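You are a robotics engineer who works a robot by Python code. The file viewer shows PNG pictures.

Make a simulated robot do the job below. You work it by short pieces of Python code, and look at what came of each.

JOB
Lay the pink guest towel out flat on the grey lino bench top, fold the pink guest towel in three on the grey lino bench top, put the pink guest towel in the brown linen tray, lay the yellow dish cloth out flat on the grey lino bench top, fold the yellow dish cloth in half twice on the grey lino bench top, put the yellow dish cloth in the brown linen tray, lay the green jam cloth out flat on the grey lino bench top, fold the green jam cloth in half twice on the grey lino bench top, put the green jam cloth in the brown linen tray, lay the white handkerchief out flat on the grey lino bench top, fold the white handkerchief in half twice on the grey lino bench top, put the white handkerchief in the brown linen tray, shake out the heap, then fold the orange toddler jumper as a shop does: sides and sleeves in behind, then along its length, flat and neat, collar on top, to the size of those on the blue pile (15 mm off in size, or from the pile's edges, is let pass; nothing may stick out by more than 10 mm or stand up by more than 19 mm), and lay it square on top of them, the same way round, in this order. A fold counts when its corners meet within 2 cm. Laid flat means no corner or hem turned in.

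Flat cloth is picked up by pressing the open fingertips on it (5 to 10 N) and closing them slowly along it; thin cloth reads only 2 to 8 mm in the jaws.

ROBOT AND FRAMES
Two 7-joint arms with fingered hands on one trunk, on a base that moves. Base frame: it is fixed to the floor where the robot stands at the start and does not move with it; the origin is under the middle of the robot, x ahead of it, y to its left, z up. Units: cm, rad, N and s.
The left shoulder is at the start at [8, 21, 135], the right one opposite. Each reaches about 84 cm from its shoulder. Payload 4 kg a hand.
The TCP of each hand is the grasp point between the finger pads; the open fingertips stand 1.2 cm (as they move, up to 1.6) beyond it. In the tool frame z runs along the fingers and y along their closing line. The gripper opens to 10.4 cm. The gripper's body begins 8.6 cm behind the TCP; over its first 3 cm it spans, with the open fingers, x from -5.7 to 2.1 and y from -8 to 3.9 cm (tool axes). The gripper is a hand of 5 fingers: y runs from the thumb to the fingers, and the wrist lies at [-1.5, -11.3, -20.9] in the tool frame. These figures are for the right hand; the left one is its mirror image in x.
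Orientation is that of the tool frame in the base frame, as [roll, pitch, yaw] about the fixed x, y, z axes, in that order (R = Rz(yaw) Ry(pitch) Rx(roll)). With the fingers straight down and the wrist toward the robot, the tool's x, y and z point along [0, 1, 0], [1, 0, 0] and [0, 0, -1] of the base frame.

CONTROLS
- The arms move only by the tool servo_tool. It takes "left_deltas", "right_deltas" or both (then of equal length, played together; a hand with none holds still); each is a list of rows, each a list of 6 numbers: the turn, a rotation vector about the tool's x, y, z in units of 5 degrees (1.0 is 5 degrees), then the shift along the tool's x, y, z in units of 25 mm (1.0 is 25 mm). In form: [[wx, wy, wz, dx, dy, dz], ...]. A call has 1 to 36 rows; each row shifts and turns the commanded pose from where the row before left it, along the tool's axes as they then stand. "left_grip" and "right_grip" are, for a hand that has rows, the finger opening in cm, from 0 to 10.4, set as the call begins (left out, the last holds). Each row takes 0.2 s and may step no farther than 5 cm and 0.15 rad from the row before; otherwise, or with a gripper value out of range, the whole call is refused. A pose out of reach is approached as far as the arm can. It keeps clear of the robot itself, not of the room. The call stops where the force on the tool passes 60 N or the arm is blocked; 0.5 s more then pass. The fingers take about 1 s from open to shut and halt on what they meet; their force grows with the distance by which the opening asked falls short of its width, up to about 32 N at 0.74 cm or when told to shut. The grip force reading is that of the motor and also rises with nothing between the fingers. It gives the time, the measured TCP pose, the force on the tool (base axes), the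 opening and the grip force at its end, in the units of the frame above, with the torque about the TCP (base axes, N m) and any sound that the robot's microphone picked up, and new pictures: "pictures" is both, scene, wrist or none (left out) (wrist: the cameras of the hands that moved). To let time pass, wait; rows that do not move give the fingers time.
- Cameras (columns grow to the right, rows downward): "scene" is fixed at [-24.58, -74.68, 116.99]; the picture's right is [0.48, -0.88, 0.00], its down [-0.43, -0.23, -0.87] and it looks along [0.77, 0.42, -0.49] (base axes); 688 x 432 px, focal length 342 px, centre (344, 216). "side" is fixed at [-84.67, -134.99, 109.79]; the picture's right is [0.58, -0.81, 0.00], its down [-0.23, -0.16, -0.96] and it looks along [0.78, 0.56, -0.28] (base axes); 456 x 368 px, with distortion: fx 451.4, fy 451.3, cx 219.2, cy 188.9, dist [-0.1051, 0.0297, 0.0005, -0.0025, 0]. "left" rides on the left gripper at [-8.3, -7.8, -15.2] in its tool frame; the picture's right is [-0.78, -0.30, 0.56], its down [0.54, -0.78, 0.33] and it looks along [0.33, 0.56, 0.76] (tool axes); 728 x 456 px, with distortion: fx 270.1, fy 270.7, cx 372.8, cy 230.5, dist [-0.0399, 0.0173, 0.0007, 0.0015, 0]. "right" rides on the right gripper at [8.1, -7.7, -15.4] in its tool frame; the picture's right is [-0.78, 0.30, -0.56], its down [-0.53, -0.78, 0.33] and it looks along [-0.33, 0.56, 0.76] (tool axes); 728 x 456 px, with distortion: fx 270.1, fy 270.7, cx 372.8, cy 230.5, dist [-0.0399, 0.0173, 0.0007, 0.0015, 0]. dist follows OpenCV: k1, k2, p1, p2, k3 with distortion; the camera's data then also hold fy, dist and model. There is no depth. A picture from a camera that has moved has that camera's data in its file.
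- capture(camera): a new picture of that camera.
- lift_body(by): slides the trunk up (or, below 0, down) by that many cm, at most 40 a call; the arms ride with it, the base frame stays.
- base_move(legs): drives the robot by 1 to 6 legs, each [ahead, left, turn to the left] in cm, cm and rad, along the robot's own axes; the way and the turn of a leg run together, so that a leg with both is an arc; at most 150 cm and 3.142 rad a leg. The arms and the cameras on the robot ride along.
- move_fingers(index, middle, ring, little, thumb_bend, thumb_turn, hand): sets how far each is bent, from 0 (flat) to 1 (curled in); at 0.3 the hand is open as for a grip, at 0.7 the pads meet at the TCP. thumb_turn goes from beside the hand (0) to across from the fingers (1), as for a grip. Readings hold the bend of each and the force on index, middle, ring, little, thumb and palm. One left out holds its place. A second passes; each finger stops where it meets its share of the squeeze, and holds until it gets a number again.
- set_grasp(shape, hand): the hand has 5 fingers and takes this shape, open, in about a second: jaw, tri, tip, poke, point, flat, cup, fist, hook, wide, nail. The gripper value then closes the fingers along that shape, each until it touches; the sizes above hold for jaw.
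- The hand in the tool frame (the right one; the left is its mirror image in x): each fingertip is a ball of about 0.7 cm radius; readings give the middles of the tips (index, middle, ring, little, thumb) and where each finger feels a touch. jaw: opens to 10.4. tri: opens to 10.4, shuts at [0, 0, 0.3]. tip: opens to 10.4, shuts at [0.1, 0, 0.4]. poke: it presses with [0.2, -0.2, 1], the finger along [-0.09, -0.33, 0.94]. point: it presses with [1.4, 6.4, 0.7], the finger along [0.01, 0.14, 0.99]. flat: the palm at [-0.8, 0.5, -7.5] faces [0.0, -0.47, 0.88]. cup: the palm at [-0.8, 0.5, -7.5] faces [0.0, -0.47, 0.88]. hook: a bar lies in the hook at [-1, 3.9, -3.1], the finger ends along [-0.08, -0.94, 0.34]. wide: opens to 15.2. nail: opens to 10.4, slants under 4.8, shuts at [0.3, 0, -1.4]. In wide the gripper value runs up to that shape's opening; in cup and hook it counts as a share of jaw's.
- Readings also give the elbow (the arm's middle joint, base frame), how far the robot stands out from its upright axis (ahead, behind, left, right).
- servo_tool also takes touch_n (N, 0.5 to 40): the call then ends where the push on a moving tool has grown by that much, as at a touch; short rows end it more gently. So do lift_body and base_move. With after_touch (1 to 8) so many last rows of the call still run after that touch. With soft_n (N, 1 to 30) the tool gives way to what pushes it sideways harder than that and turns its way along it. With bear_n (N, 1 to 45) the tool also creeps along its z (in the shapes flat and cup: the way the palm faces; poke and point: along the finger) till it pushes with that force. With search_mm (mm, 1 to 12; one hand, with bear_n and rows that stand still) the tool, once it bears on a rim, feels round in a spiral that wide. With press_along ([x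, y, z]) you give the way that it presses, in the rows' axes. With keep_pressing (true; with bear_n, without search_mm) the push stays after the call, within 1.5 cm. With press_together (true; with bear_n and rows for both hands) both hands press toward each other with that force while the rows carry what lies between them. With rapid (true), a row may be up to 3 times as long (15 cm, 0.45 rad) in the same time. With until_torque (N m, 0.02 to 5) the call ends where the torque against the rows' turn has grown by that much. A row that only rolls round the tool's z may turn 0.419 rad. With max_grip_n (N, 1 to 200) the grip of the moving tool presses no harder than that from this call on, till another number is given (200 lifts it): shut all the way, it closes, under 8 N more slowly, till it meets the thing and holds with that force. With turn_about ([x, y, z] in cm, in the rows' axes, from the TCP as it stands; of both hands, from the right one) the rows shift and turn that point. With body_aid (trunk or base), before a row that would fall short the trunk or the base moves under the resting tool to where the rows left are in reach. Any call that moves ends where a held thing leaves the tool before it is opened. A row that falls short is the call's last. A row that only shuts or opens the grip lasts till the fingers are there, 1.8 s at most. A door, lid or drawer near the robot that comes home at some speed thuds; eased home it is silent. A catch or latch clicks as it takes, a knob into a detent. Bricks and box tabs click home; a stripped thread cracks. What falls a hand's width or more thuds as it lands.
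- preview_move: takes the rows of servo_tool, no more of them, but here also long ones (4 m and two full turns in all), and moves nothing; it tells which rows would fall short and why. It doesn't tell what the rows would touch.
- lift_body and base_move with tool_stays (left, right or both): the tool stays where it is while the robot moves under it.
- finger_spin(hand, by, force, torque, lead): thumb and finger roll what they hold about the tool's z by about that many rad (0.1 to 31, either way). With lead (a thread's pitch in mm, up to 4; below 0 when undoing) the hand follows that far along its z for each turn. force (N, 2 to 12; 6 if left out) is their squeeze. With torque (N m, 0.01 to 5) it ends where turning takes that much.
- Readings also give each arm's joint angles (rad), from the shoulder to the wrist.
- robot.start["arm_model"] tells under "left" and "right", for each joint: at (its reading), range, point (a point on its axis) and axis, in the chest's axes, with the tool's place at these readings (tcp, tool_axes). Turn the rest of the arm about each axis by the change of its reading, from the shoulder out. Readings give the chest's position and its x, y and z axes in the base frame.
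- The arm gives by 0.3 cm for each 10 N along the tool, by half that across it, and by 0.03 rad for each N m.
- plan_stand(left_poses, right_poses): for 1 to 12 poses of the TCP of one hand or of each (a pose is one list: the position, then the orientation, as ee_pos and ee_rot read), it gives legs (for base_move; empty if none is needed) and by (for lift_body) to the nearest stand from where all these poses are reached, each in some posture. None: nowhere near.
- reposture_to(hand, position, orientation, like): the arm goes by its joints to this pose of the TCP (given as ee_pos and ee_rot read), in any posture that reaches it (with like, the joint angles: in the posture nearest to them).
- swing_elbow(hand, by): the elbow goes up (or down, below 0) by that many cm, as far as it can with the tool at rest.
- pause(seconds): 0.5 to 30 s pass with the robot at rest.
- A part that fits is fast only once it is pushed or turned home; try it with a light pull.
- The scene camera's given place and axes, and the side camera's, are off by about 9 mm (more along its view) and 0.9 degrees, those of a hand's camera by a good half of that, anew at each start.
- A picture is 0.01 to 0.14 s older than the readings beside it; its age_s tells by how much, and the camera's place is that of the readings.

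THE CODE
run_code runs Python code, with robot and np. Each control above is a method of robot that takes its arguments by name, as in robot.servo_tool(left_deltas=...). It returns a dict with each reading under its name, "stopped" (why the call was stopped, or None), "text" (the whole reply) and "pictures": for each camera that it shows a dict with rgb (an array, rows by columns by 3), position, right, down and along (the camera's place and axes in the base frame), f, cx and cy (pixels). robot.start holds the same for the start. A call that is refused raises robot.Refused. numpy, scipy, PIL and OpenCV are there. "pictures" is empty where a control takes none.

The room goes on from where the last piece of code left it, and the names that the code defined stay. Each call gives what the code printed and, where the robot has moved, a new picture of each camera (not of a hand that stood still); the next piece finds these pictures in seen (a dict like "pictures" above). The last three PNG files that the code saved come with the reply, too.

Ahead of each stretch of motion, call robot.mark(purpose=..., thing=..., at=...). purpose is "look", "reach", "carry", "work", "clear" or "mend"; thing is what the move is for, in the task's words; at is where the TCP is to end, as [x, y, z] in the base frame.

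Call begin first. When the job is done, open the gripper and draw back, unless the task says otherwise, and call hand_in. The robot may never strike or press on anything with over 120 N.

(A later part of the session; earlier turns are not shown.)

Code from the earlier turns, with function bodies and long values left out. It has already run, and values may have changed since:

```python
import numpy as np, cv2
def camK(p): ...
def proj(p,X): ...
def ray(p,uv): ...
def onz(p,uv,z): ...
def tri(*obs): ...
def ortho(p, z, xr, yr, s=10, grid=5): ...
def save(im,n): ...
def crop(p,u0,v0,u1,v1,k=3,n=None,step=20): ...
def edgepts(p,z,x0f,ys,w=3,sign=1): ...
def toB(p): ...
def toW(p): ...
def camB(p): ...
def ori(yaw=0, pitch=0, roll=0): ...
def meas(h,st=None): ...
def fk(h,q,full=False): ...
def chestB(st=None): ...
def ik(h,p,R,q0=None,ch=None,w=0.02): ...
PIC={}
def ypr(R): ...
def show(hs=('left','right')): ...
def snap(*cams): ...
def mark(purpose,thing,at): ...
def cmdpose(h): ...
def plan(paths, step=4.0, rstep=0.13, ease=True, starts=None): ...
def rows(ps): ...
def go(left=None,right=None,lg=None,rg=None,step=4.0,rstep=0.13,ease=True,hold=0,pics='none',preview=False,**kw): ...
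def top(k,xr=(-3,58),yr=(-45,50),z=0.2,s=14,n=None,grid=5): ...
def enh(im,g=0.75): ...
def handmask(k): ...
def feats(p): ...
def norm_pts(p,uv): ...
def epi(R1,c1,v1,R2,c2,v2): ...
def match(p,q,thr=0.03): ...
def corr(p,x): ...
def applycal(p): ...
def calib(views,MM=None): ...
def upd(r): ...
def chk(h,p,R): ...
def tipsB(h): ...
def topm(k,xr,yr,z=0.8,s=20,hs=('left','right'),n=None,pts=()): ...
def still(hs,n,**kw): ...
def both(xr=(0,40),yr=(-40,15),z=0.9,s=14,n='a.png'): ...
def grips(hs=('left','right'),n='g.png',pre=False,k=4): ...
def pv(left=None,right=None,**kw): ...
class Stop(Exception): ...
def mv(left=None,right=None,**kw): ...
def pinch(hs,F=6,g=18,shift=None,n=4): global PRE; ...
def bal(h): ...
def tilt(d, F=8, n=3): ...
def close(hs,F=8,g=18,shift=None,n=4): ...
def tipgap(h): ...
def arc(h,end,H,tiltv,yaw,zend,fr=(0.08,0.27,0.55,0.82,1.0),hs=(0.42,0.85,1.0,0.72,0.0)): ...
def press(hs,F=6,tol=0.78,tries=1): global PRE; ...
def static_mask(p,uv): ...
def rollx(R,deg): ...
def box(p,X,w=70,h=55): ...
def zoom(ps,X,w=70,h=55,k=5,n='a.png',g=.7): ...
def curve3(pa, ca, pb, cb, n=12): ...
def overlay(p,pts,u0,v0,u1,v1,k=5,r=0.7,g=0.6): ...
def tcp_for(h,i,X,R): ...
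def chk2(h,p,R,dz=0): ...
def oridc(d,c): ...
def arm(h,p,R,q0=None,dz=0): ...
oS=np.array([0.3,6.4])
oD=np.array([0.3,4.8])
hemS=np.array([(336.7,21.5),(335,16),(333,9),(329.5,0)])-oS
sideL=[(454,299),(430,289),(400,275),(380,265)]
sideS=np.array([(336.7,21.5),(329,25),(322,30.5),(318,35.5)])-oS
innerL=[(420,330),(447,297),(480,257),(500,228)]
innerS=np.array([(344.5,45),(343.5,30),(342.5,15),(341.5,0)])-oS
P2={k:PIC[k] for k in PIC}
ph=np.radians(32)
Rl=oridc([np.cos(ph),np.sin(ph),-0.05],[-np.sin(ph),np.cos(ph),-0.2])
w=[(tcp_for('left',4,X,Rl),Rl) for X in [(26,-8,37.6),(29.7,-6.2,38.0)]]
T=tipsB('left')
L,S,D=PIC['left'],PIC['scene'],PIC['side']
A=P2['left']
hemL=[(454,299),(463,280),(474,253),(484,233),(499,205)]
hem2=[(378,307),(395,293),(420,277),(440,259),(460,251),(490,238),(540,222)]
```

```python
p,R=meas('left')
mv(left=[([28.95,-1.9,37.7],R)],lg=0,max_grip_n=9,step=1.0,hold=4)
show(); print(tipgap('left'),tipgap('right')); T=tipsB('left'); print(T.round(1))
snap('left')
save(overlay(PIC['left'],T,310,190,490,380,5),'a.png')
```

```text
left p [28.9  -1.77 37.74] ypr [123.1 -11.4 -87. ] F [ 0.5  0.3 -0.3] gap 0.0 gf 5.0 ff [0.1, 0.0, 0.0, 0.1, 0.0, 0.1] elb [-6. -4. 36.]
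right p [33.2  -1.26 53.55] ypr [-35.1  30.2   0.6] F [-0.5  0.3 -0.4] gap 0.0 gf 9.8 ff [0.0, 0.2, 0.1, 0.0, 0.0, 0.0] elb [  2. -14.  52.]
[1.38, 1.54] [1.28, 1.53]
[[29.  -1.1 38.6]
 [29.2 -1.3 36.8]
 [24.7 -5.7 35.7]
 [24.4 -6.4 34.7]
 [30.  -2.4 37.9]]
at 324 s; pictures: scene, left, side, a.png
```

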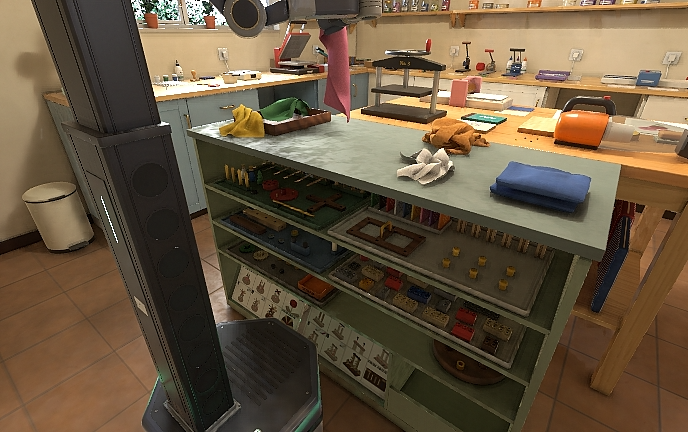

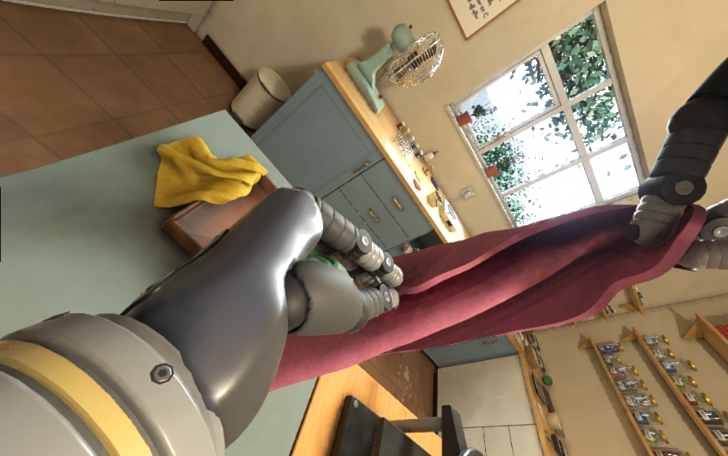

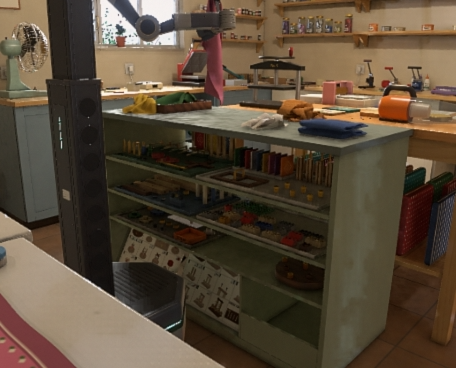

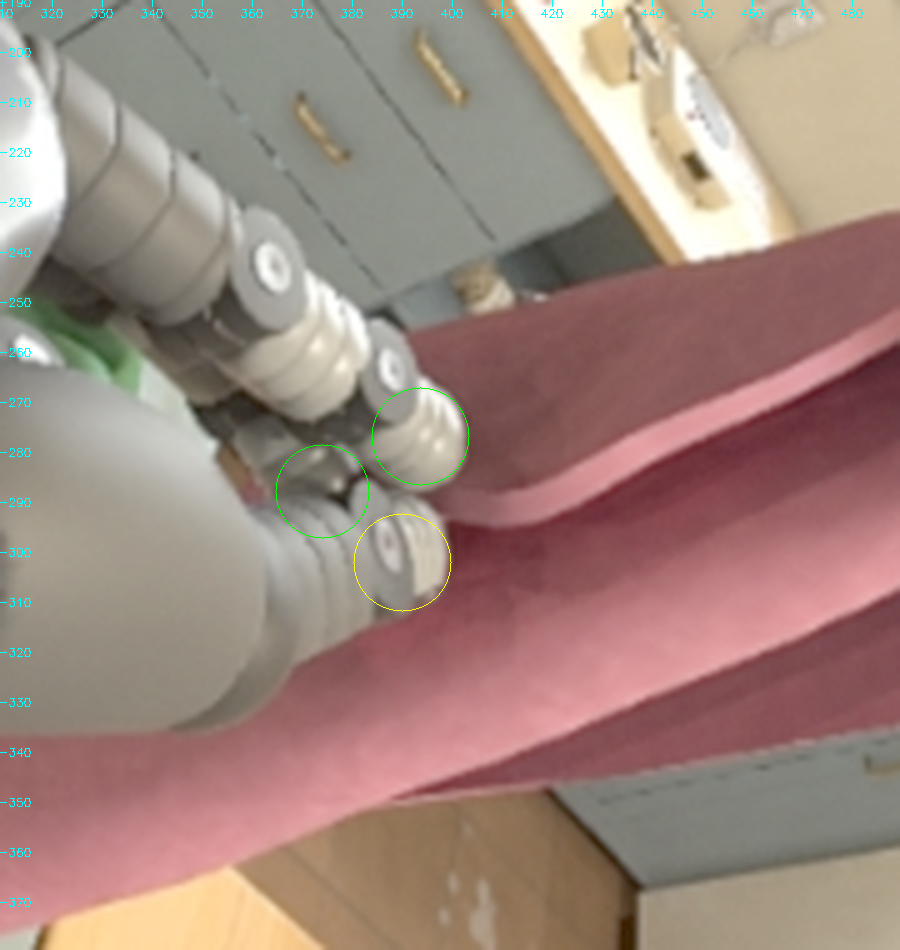

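```python
p,R=meas('left')
mv(left=[(p+[-3.2,-0.5,0.8],R)],step=1.5,hold=2)
show(); print(tipgap('left'),tipgap('right')); T=tipsB('left'); print(T.round(1))
snap('left')
save(overlay(PIC['left'],T,310,190,490,380,5),'a.png')
```

```text
left p [25.61 -2.25 38.47] ypr [122.9 -11.6 -87.1] F [ 0.4 -0.4  1. ] gap 0.0 gf 9.2 ff [0.0, 0.0, 0.0, 0.0, 0.0, 0.0] elb [-9. -4. 35.]
right p [33.21 -1.26 53.55] ypr [-35.1  30.2   0.6] F [ 0.2  0.2 -1. ] gap 0.0 gf 10.2 ff [0.1, 0.0, 0.0, 0.1, 0.1, 0.0] elb [  2. -14.  52.]
[1.17, 1.5] [1.28, 1.53]
[[25.7 -1.6 39.4]
 [25.8 -1.7 37.4]
 [20.4 -6.6 36.4]
 [20.1 -7.3 35.3]
 [26.4 -2.8 38.7]]
at 330 s; pictures: scene, left, side, a.png
```

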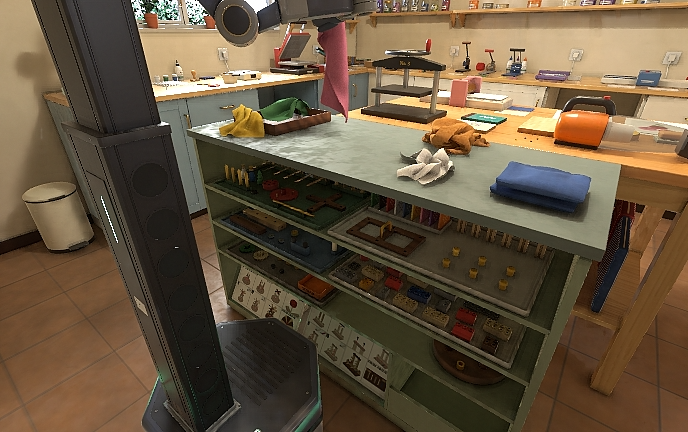

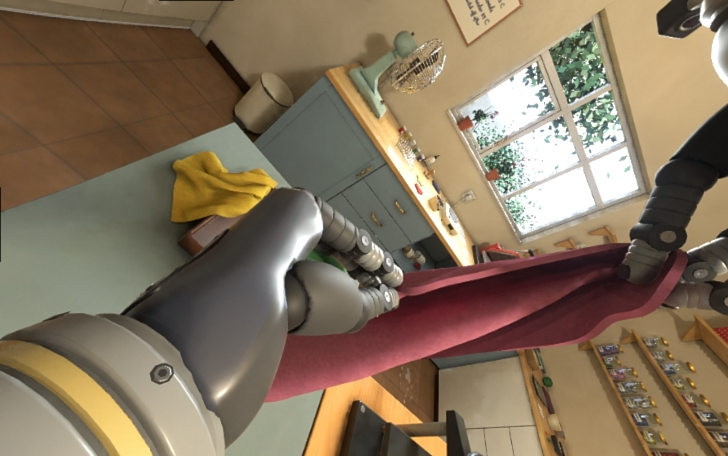

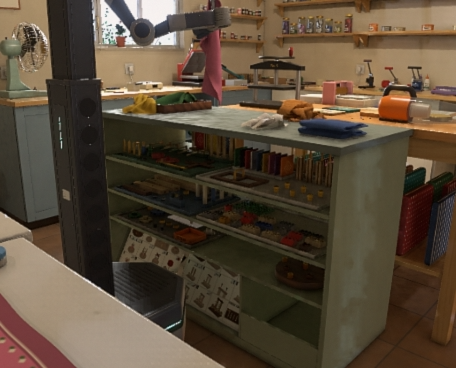

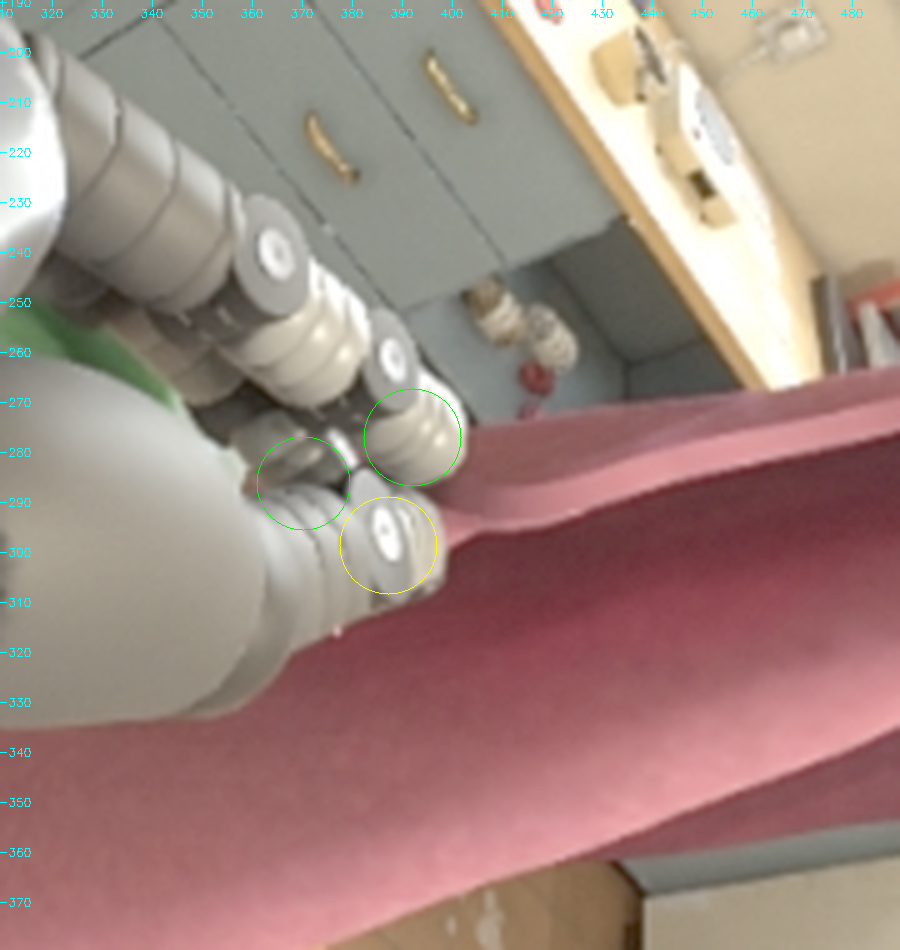

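```python
Lw=[([23.5,0,41],oridc([1,0,-0.1],[0,1,0])),([27.5,0.5,44],oridc([0.8,-0.35,-0.5],[0.55,0.75,0.35])),([34,-1.4,48],ori(-20,28))]
Rw=[([33,-7,53],ori(-22,30)),([33,-15.5,51],ori(0,29)),([34,-20,48],ori(20,28))]
for (a,A_),(b,B_) in zip(Lw,Rw): print(np.linalg.norm(np.array(a)-b).round(1)); arm('left',a,A_); arm('right',b,B_)
mark('mend','pink guest towel',[34,-1.4,48])
mv(left=Lw,right=Rw,hold=3)
show(); print(tipgap('left'),tipgap('right'))
snap('left','right','side','scene')
```

```text
16.8
left [24.  0. 41.] err 0.0 elb [-18.   6.  28.] wr [  3. -11.  42.] cam [ 9. -8. 51.] q [-0.81  0.27  0.1   1.71  1.7   1.4  -0.49] margin 0.60 j5
right [33 -7 53] err 0.0 elb [  4. -21.  46.] wr [14. -1. 65.] cam [23.  6. 62.] q [-0.43  1.23 -0.53  1.17 -0.53 -1.72  0.9 ] margin 0.28 j5
18.3
left [28.  0. 44.] err 0.0 elb [-16.   7.  28.] wr [ 4.  0. 49.] cam [13. -5. 55.] q [-0.51  0.3   0.15  1.99  2.48  1.02 -1.76] margin 0.38 j4
right [ 33. -16.  51.] err 0.0 elb [  2. -30.  39.] wr [ 13. -17.  64.] cam [19. -7. 61.] q [-0.08  0.99 -0.44  1.62 -0.13 -1.51  0.47] margin 0.50 j5
18.6
left [34. -1. 48.] err 0.0 elb [-0. 11. 36.] wr [16.  7. 61.] cam [18. -4. 58.] q [ 0.02  0.87 -0.15  1.63  0.29 -1.35 -0.07] margin 0.66 j5
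right [ 34 -20  48] err 0.0 elb [ -0. -34.  37.] wr [ 16. -28.  61.] cam [ 18. -17.  58.] q [ 0.1   0.88 -0.25  1.63  0.35 -1.33 -0.02] margin 0.67 j5
PREVIEW: left hand would fall short: row 4, 18, 19, 20, 21 (row 4: the arm would meet the other arm; short by 0.8 cm and 0.122 rad; the last pose is in reach with the trunk moved by -25.0 cm; with body_aid the robot looks for a place from which the rows are in reach)
Traceback (most recent call last):
  File "code106", line 6, in <module>
    mv(left=Lw,right=Rw,hold=3)
    ~~^^^^^^^^^^^^^^^^^^^^^^^^^
  File "code25", line 13, in mv
    if not pv(left,right,**kw): raise Stop('out of reach')
                                ^^^^^^^^^^^^^^^^^^^^^^^^^^
Stop: out of reach
at 331 s; pictures: scene, side
```

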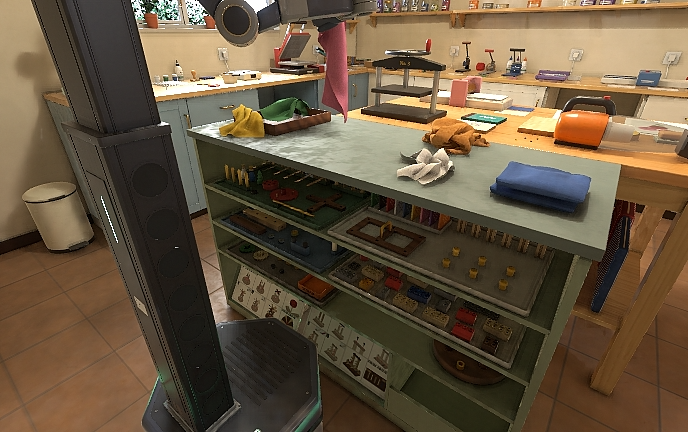

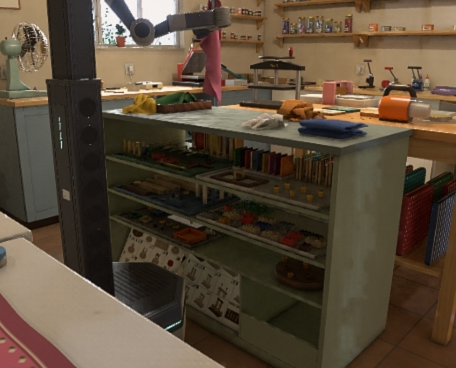

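```python
pr,Rr=meas('right')
Lw=[([25,0,38.5],oridc([1,-0.1,-0.05],[0.1,1,0.05])),([27,2,40.5],oridc([0.75,-0.5,-0.4],[0.62,0.75,0.25])),([31,1,43.5],ori(-25,35,-25)),([34,-1.4,48],ori(-24,28))]
Rw=[(pr+[0,-1,0.3],Rr),([33,-7,53],ori(-18,30)),([33.5,-15.5,51],ori(8,29)),([34,-20,48],ori(24,28))]
for (a,A_),(b,B_) in zip(Lw,Rw): print(np.linalg.norm(np.array(a)-b).round(1),A_[:,2].round(2)); arm('left',a,A_); arm('right',b,B_)
for n in range(1,5): print(n,pv(left=Lw[:n],right=Rw[:n]))
```

```text
17.6 [ 0.99 -0.1  -0.05]
left [25.  0. 38.] err 0.0 elb [-20.   8.  27.] wr [ 3. -9. 37.] cam [ 9. -7. 47.] q [-0.78  0.18  0.13  1.67  1.67  1.21 -0.37] margin 0.80 j5
right [33. -2. 54.] err 0.0 elb [  2. -15.  52.] wr [16.  8. 66.] cam [26. 13. 63.] q [-0.64  1.44 -0.53  0.68 -0.63 -1.77  1.17] margin 0.24 j5
16.5 [ 0.76 -0.51 -0.41]
left [27.  2. 40.] err 0.0 elb [-20.   9.  27.] wr [ 4.  5. 45.] cam [12.  0. 52.] q [-0.39  0.14  0.19  2.    2.78  0.77 -1.75] margin 0.08 j4
right [33 -7 53] err 0.0 elb [  4. -22.  45.] wr [13. -2. 65.] cam [22.  5. 62.] q [-0.4   1.2  -0.52  1.24 -0.48 -1.69  0.85] margin 0.32 j5
18.3 [ 0.29 -0.6  -0.74]
left [31.  1. 44.] err 0.0 elb [-5. 14. 33.] wr [17. 19. 52.] cam [16.  7. 53.] q [ 0.2   0.68 -0.    1.53  1.01 -1.29 -0.41] margin 0.72 j5
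right [ 34. -16.  51.] err 0.0 elb [  2. -32.  39.] wr [ 14. -20.  64.] cam [18. -9. 61.] q [-0.03  0.98 -0.4   1.63  0.03 -1.43  0.34] margin 0.58 j5
18.6 [ 0.43 -0.19 -0.88]
left [34. -1. 48.] err 0.0 elb [ 0. 18. 38.] wr [16.  8. 61.] cam [18. -3. 58.] q [ 0.28  0.94 -0.49  1.61  0.53 -1.26  0.04] margin 0.74 j5
right [ 34 -20  48] err 0.0 elb [ -0. -34.  37.] wr [ 16. -29.  61.] cam [ 18. -18.  58.] q [ 0.09  0.88 -0.2   1.61  0.42 -1.34 -0.12] margin 0.67 j5
1 True
2 True
3 True
4 True
at 331 s; pictures: scene, side
```

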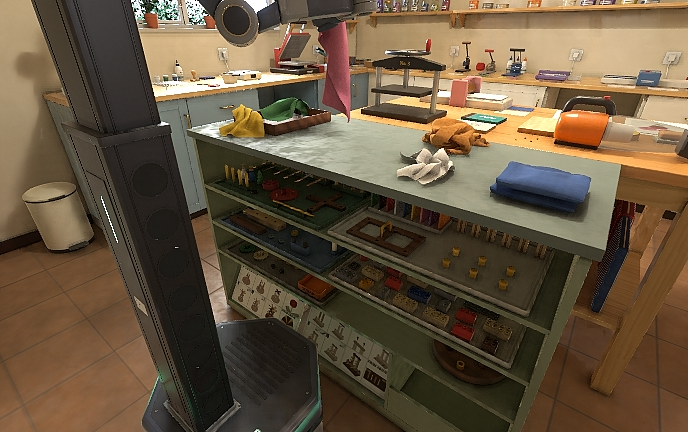

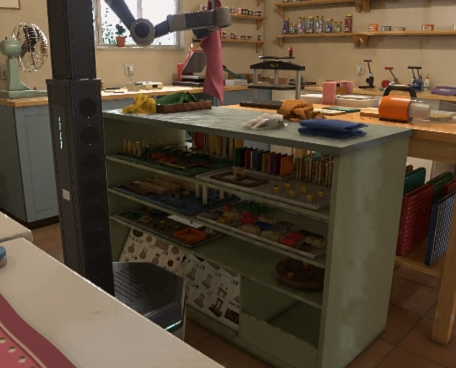

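```python
mark('mend','pink guest towel',[34,-1.4,48])
mv(left=Lw,right=Rw,hold=3)
show(); print(tipgap('left'),tipgap('right'))
snap('left','right','side','scene')
```

```text
left p [34.02 -1.52 48.02] ypr [-23.8  27.9  -0.2] F [-1.  -2.   0.4] gap 0.0 gf 8.5 ff [0.0, 0.0, 0.1, 0.1, 0.0, 0.0] elb [-1. -3. 40.]
right p [ 33.88 -20.1   48.04] ypr [23.7 27.9 -0.1] F [ 0.1  3.4 -0.4] gap 0.0 gf 9.8 ff [0.0, 0.0, 0.0, 0.0, 0.0, 0.1] elb [ -0. -35.  37.]
[1.21, 1.22] [1.33, 1.45]
at 342 s; pictures: scene, right, left, side
```

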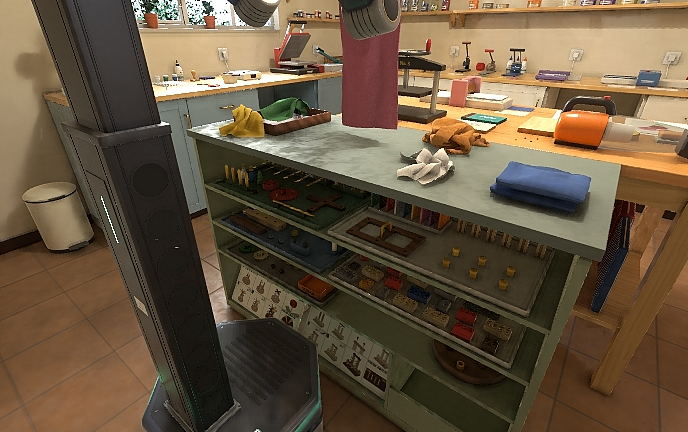

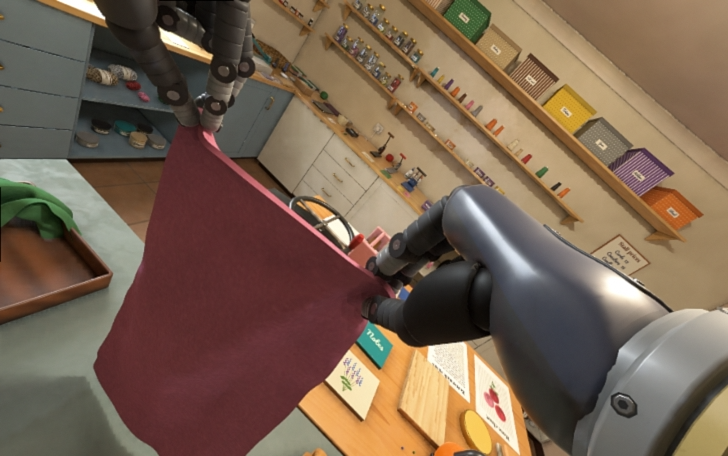

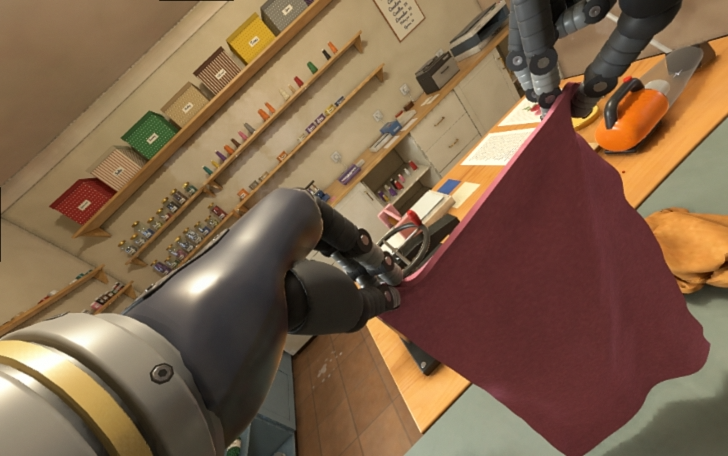

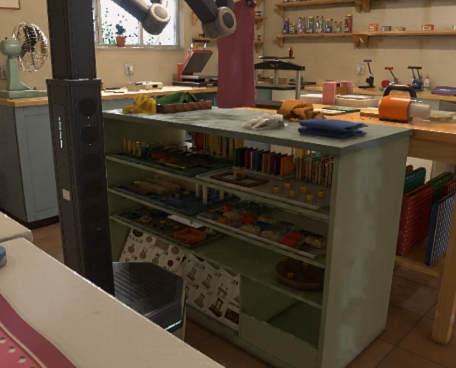

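```python
snap('left','right','side','scene')
L,Rr_,S,D=PIC['left'],PIC['right'],PIC['scene'],PIC['side']
save(np.hstack([enh(crop(Rr_,150,80,260,190,6,step=10),.6),enh(crop(L,520,60,630,170,6,step=10),.6)]),'a.png')
save(np.hstack([enh(crop(S,325,20,425,145,6,step=10),.6),enh(crop(D,195,0,295,125,6,step=10),.6)]),'b.png')
save(np.hstack([enh(crop(Rr_,60,230,400,456,2),.6),enh(crop(L,388,230,728,456,2),.6)]),'c.png')
```

```text
at 342 s; pictures: a.png, b.png, c.png
```

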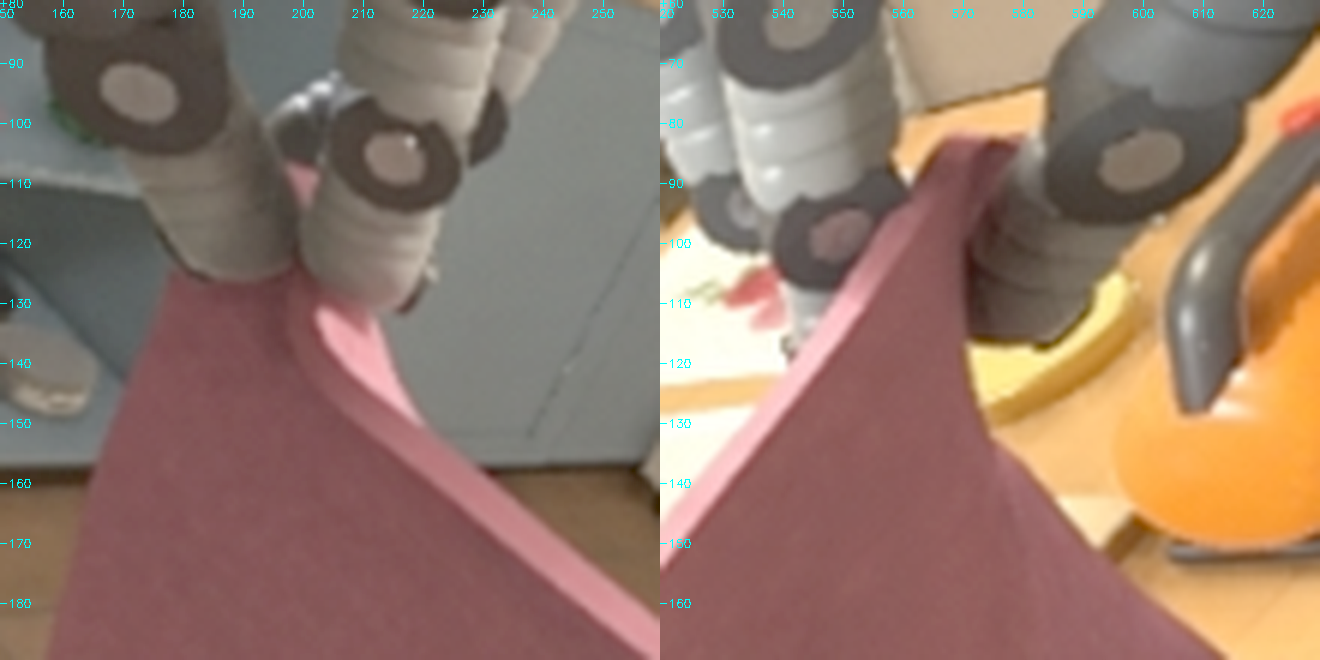

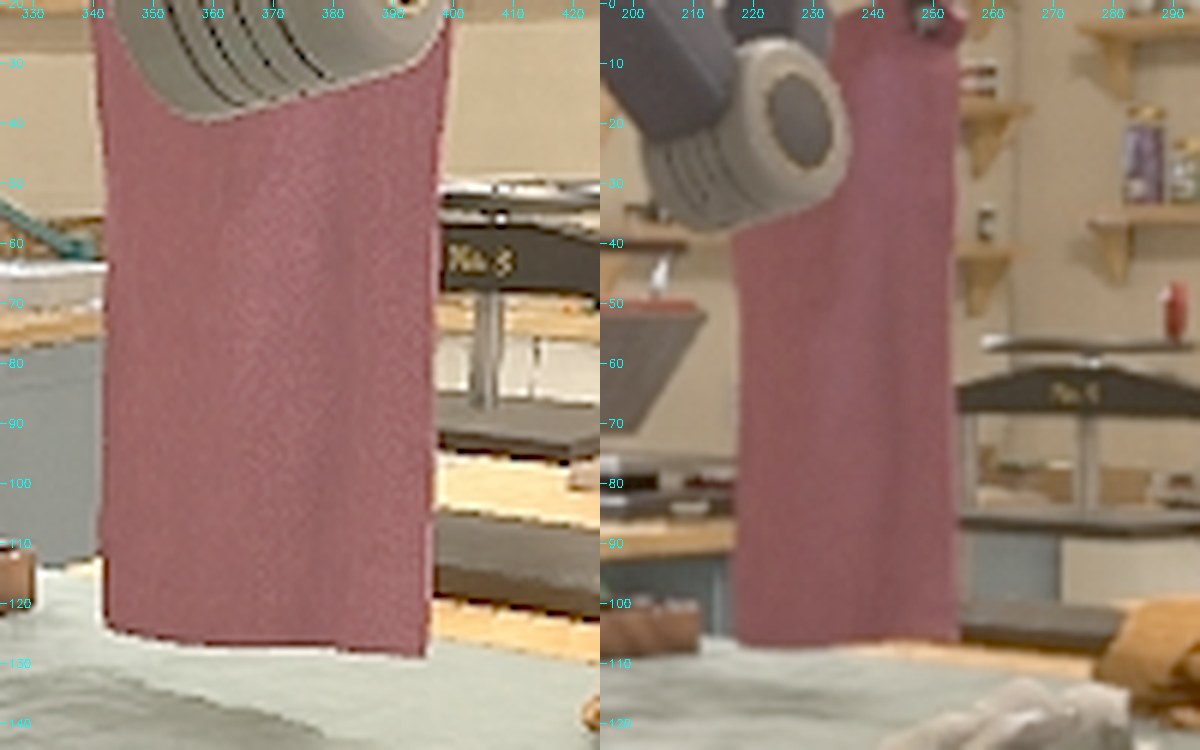

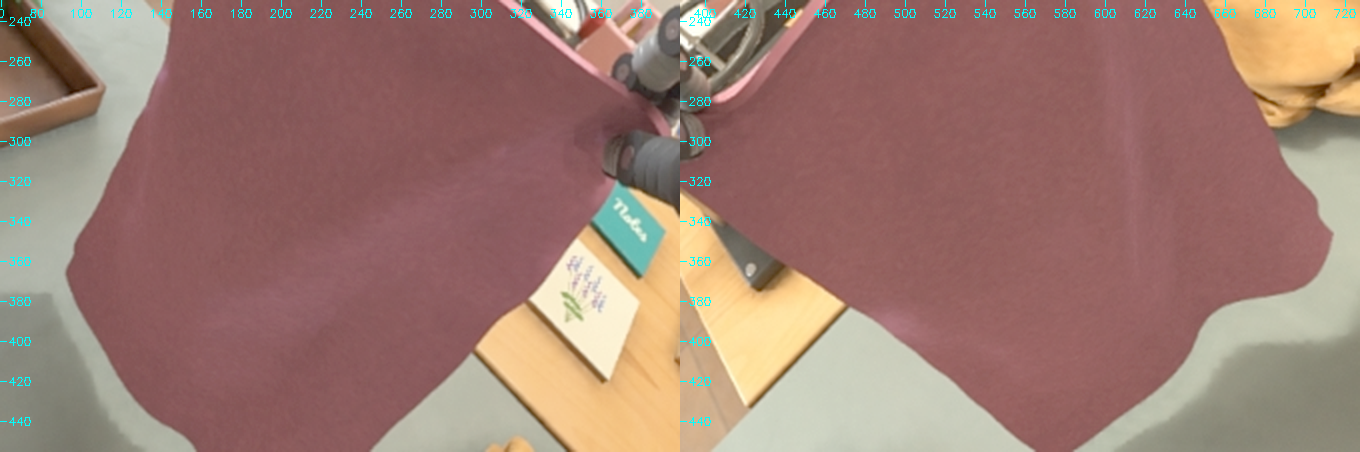

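```python
print('LB',*tri((Rr_,(93,365)),(S,(342,124)),(D,(218,107))))
print('RB',*tri((L,(714,346)),(S,(396,129)),(D,(254,106))))
R312=P2['right']
save(np.hstack([top(R312,(35,85),(-45,25),z=0.5,s=10),top(Rr_,(35,85),(-45,25),z=0.5,s=10)]),'a.png')
# book corner, press corner
print('book',*tri((R312,(272,314)),(Rr_,(365,420))))
for p in ([54,-1.4,46],[54,-1.4,42]):
    arm('left',p,ori(-15,30)); arm('right',[p[0],-19.6,p[2]],ori(15,30))
for p in ([30,-1.4,20],[6,-1.4,3]):
    arm('left',p,ori(-20,25)); arm('right',[p[0],-19.6,p[2]],ori(20,25))
```

```text
LB [35.71039188 -0.31617843  1.12158861] [0.31, 0.07, 0.34]
RB [ 31.84131454 -25.28141152   3.97256544] [0.34, 0.35, 0.23]
book [ 90.14964986 -61.2728649  -39.94025951] [4.58, 4.58]
left [54. -1. 46.] err 0.0 elb [ 6.  2. 50.] wr [35.  5. 58.] cam [38. -6. 55.] q [-0.24  1.38  0.61  0.52 -0.16 -0.71 -0.49] margin 0.48 j3
right [ 54. -20.  46.] err 0.0 elb [  7. -31.  49.] wr [ 35. -26.  58.] cam [ 38. -15.  55.] q [-0.03  1.35 -0.26  0.51  0.42 -0.68 -0.16] margin 0.48 j3
left [54. -1. 42.] err 0.0 elb [ 6.  2. 48.] wr [35.  5. 54.] cam [38. -6. 51.] q [-0.24  1.31  0.63  0.51 -0.12 -0.64 -0.54] margin 0.48 j3
right [ 54. -20.  42.] err 0.0 elb [  6. -31.  47.] wr [ 35. -26.  54.] cam [ 38. -15.  51.] q [-0.03  1.28 -0.26  0.51  0.43 -0.61 -0.18] margin 0.47 j3
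left [30. -1. 20.] err 0.0 elb [-17.   3.  29.] wr [13.  7. 34.] cam [15. -5. 31.] q [-0.8   0.35  0.9   1.48  0.33 -0.75 -0.69] margin 1.07 j0
right [ 30. -20.  20.] err 0.0 elb [-16. -33.  28.] wr [ 13. -28.  34.] cam [ 15. -17.  31.] q [ 0.14  0.26 -0.33  1.48  0.33 -0.66 -0.27] margin 1.09 j3
left [ 6. -1.  3.] err 0.0 elb [-36.  16.  31.] wr [-11.   7.  17.] cam [-9. -5. 14.] q [-0.39 -0.47  0.01  1.48  0.32  0.07 -0.3 ] margin 0.68 j1
right [  6. -20.   3.] err 0.0 elb [-37. -23.  33.] wr [-11. -28.  17.] cam [ -9. -17.  14.] q [ 0.58 -0.55 -0.33  1.48  1.47 -0.46 -1.96] margin 0.60 j1
at 342 s; pictures: a.png
```

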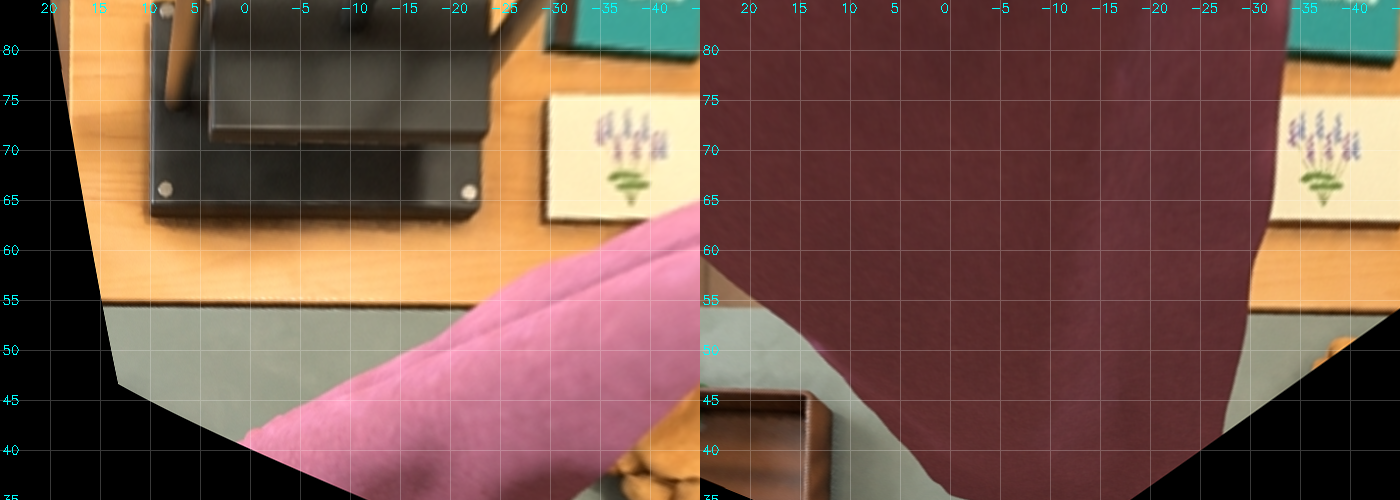

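```python
mark('mend','pink guest towel',[51.5,-1.5,49.5])
mv(left=[([40,-1.6,50.3],ori(-20,28)),([51.5,-1.6,49.6],ori(-16,30))],right=[([40,-19.6,47.6],ori(20,28)),([51.5,-19.6,46.9],ori(16,30))],step=2.5)
show()
upd(robot.lift_body(by=-13,tool_stays='both')); show(); print(chestB()[0],tipgap('left'),tipgap('right'))
snap('left','right','side','scene')
def layp(x0,zl,dz,yl,yr,xe,ze,yaw0=16,yaw1=20,p0=30,p1=27,ov=1.3,br=5):
    # zl: left TCP height at which the hem touches; dz: how much lower the right is
    Lw=[([x0-1,yl,zl],ori(-yaw0,p0)),([x0-2.5,yl,zl-ov],ori(-yaw0,p0)),([x0-br-.5,yl,zl-ov-.7],ori(-yaw0,p0)),([xe+4.2,yl,ze+dz+1.6],ori(-yaw1,p1)),([xe,yl,ze],ori(-yaw1,p1))]
    Rw=[([a[0],yr,a[2]-dz],ori(yaw0 if i<3 else yaw1,p0 if i<3 else p1)) for i,(a,_) in enumerate(Lw[:4])]+[([xe+dz,yr,ze],ori(yaw1,p1))]
    return Lw,Rw
Lw,Rw=layp(51.5,47.2,2.6,-1.6,-19.6,3.3,2.8)
print([a for a,_ in Lw],[a for a,_ in Rw])
print(pv(left=Lw,right=Rw))
```

```text
left p [51.68 -1.6  49.46] ypr [-16.3  29.7   0.4] F [ 0.3  0.  -0.3] gap 0.0 gf 8.8 ff [0.0, 0.1, 0.0, 0.1, 0.0, 0.0] elb [ 5.  1. 50.]
right p [ 51.19 -19.37  46.99] ypr [16.1 29.8  0.3] F [ 0.4 -0.  -0.3] gap 0.0 gf 9.8 ff [0.1, 0.0, 0.0, 0.1, 0.0, 0.0] elb [  6. -32.  46.]
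left p [51.52 -1.67 49.64] ypr [-16.3  29.8   0.1] F [0.2 1.  0.2] gap 0.0 gf 9.2 ff [0.1, 0.1, 0.0, 0.0, 0.0, 0.1] elb [ 7.  3. 46.]
right p [ 51.24 -19.38  47.02] ypr [16.2 29.9  0.2] F [ 1.2  0.3 -0.5] gap 0.0 gf 10.1 ff [0.1, 0.0, 0.1, 0.0, 0.0, 0.1] elb [  8. -31.  42.]
[-29.8227973  -10.56336335  44.54      ] [1.16, 1.22] [1.4, 1.64]
[[50.5, -1.6, 47.2], [49.0, -1.6, 45.900000000000006], [46.0, -1.6, 45.2], [7.5, -1.6, 7.0], [3.3, -1.6, 2.8]] [[50.5, -19.6, 44.6], [49.0, -19.6, 43.300000000000004], [46.0, -19.6, 42.6], [7.5, -19.6, 4.4], [5.9, -19.6, 2.8]]
True
at 349 s; pictures: scene, right, left, side
```

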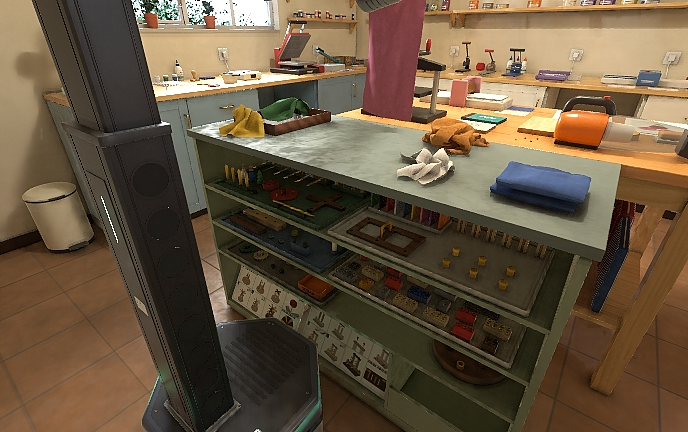

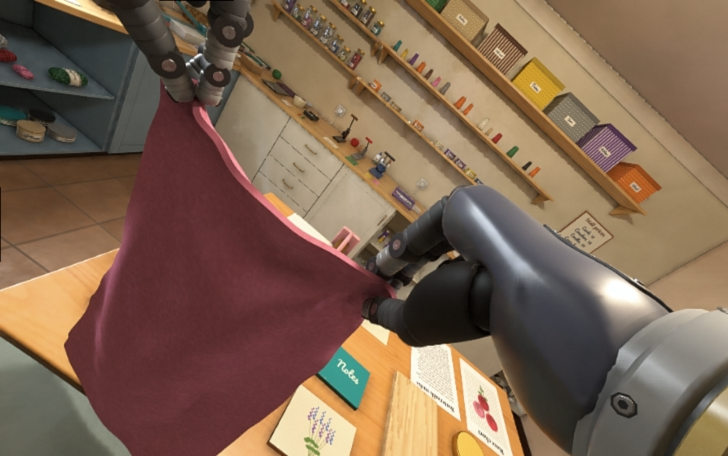

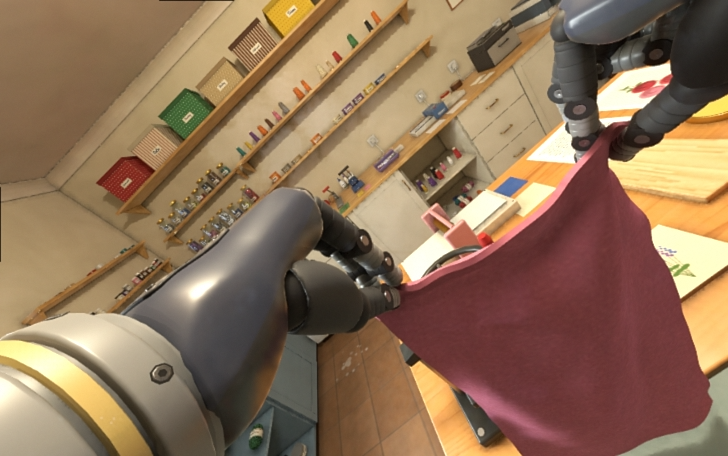

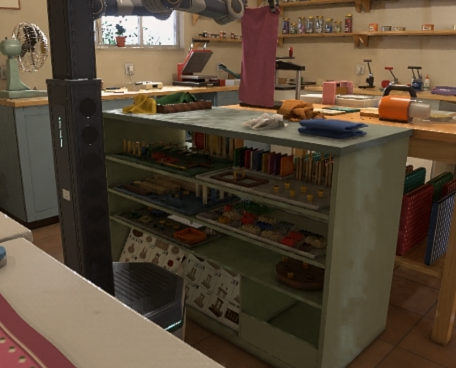

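```python
L,Rr_,S,D=PIC['left'],PIC['right'],PIC['scene'],PIC['side']
print('LB',*tri((Rr_,(65,345)),(S,(363,113))))
print('RB',*tri((L,(712,402)),(S,(411,121))))
Lw,Rw=layp(51.5,47.0,2.6,-1.4,-19.7,3.3,2.8)
mark('mend','pink guest towel',[3.3,-1.4,2.8])
mv(left=Lw[:3]+[([42,-1.4,41.8],Lw[2][1])],right=Rw[:3]+[([42,-19.7,39.2],Rw[2][1])],step=1.8)
show(); snap('left','right','side','scene')
both((30,60),(-30,8),z=0.8,s=16)
save(enh(crop(PIC['scene'],335,70,435,140,9,step=10),.6),'b.png')
```

```text
LB [56.91855292  5.35224982  0.87375107] [0.41, 0.41]
RB [ 51.48189679 -20.17191413   2.15712354] [0.03, 0.03]
left p [42.11 -1.43 41.76] ypr [-15.8  30.2  -0.1] F [ 0.5 -1.1 -0.3] gap 0.0 gf 8.4 ff [0.0, 0.1, 0.1, 0.0, 0.1, 0.0] elb [ 3. -3. 34.]
right p [ 41.87 -19.59  39.08] ypr [16.3 30.1 -0.4] F [ 0.6  0.4 -0.1] gap 0.0 gf 10.4 ff [0.0, 0.0, 0.1, 0.0, 0.1, 0.0] elb [  4. -34.  29.]
at 353 s; pictures: scene, right, left, side, a.png, b.png
```

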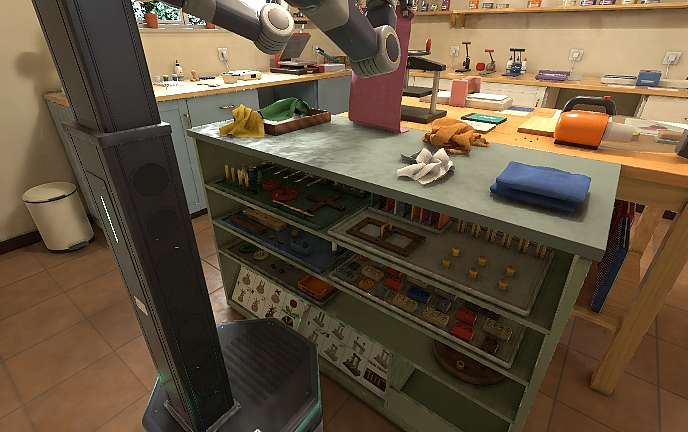

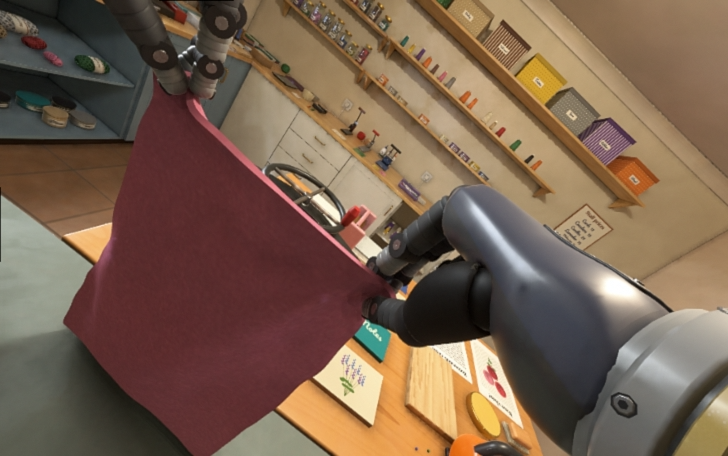

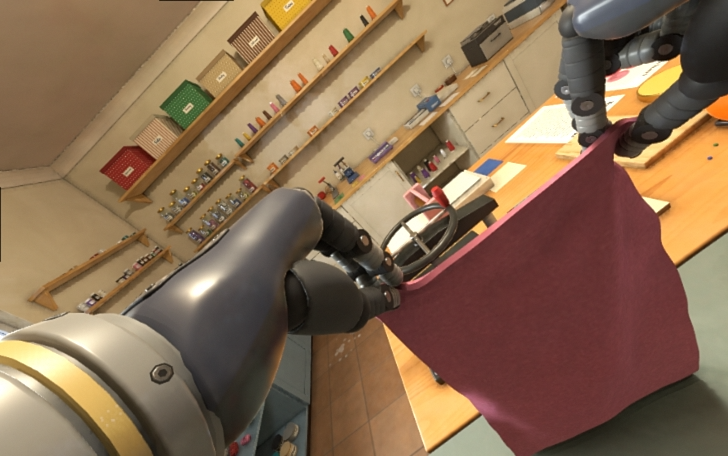

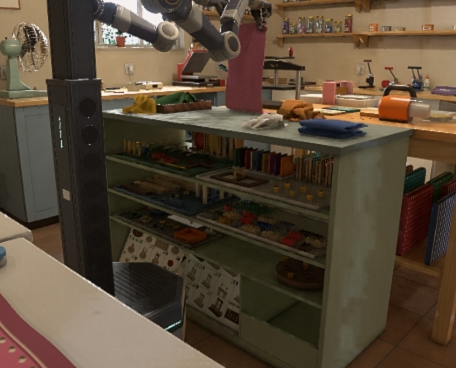

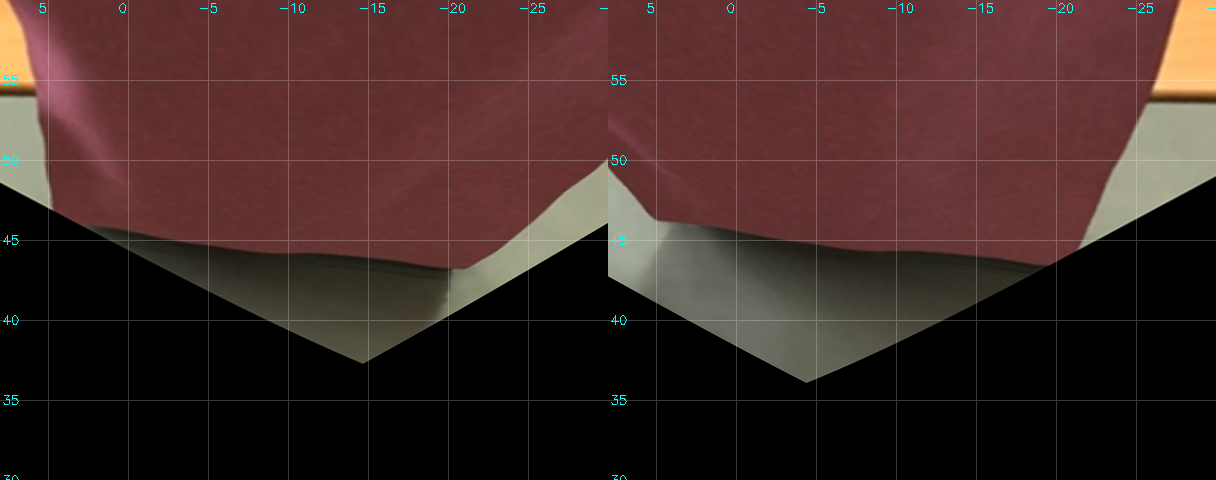

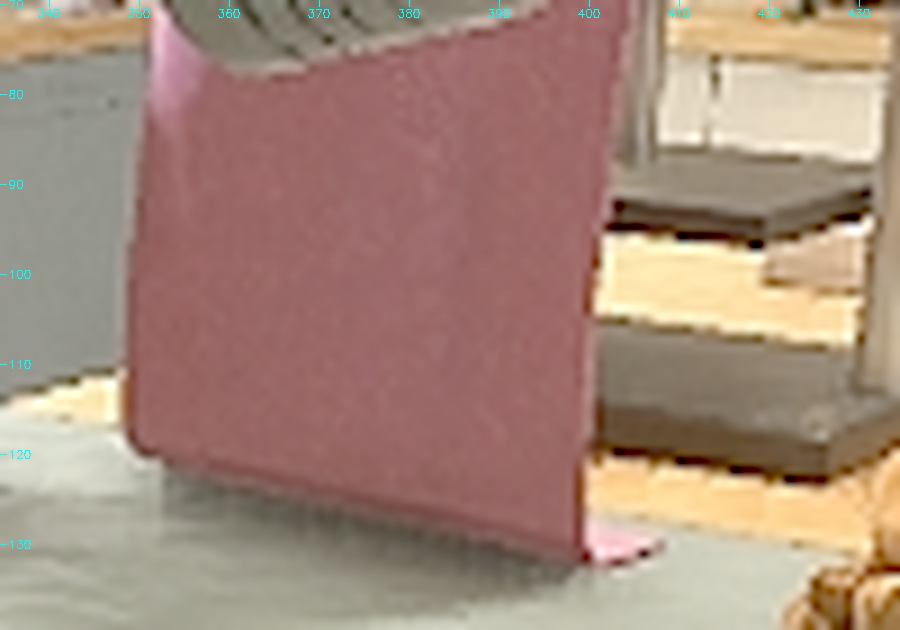

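```python
Lw=[([25,-0.4,24.2],ori(-18,29)),([7.8,0.2,6.6],ori(-20,27)),([4.0,0.2,2.9],ori(-20,27))]
Rw=[([25,-18.8,22.2],ori(18,29)),([7.8,-18.3,4.6],ori(20,27)),([5.9,-18.3,2.9],ori(20,27))]
mv(left=Lw,right=Rw,step=3,hold=3)
show(); print(tipgap('left'),tipgap('right')); snap('left','right','side','scene')
both((0,55),(-28,10),z=0.9,s=17)
```

```text
left p [4.01 0.46 2.69] ypr [-20.1  27.3   0.3] F [ 1.5 -2.5  1.7] gap 0.0 gf 8.1 ff [0.0, 0.0, 0.1, 0.0, 0.0, 0.1] elb [-41.  20.  23.]
right p [  6.16 -18.45   3.11] ypr [19.6 27.1  0. ] F [0.8 2.1 2.1] gap 0.0 gf 9.8 ff [0.1, 0.1, 0.1, 0.1, 0.0, 0.0] elb [-41. -32.  21.]
[1.26, 1.29] [1.3, 1.54]
at 357 s; pictures: scene, right, left, side, a.png
```

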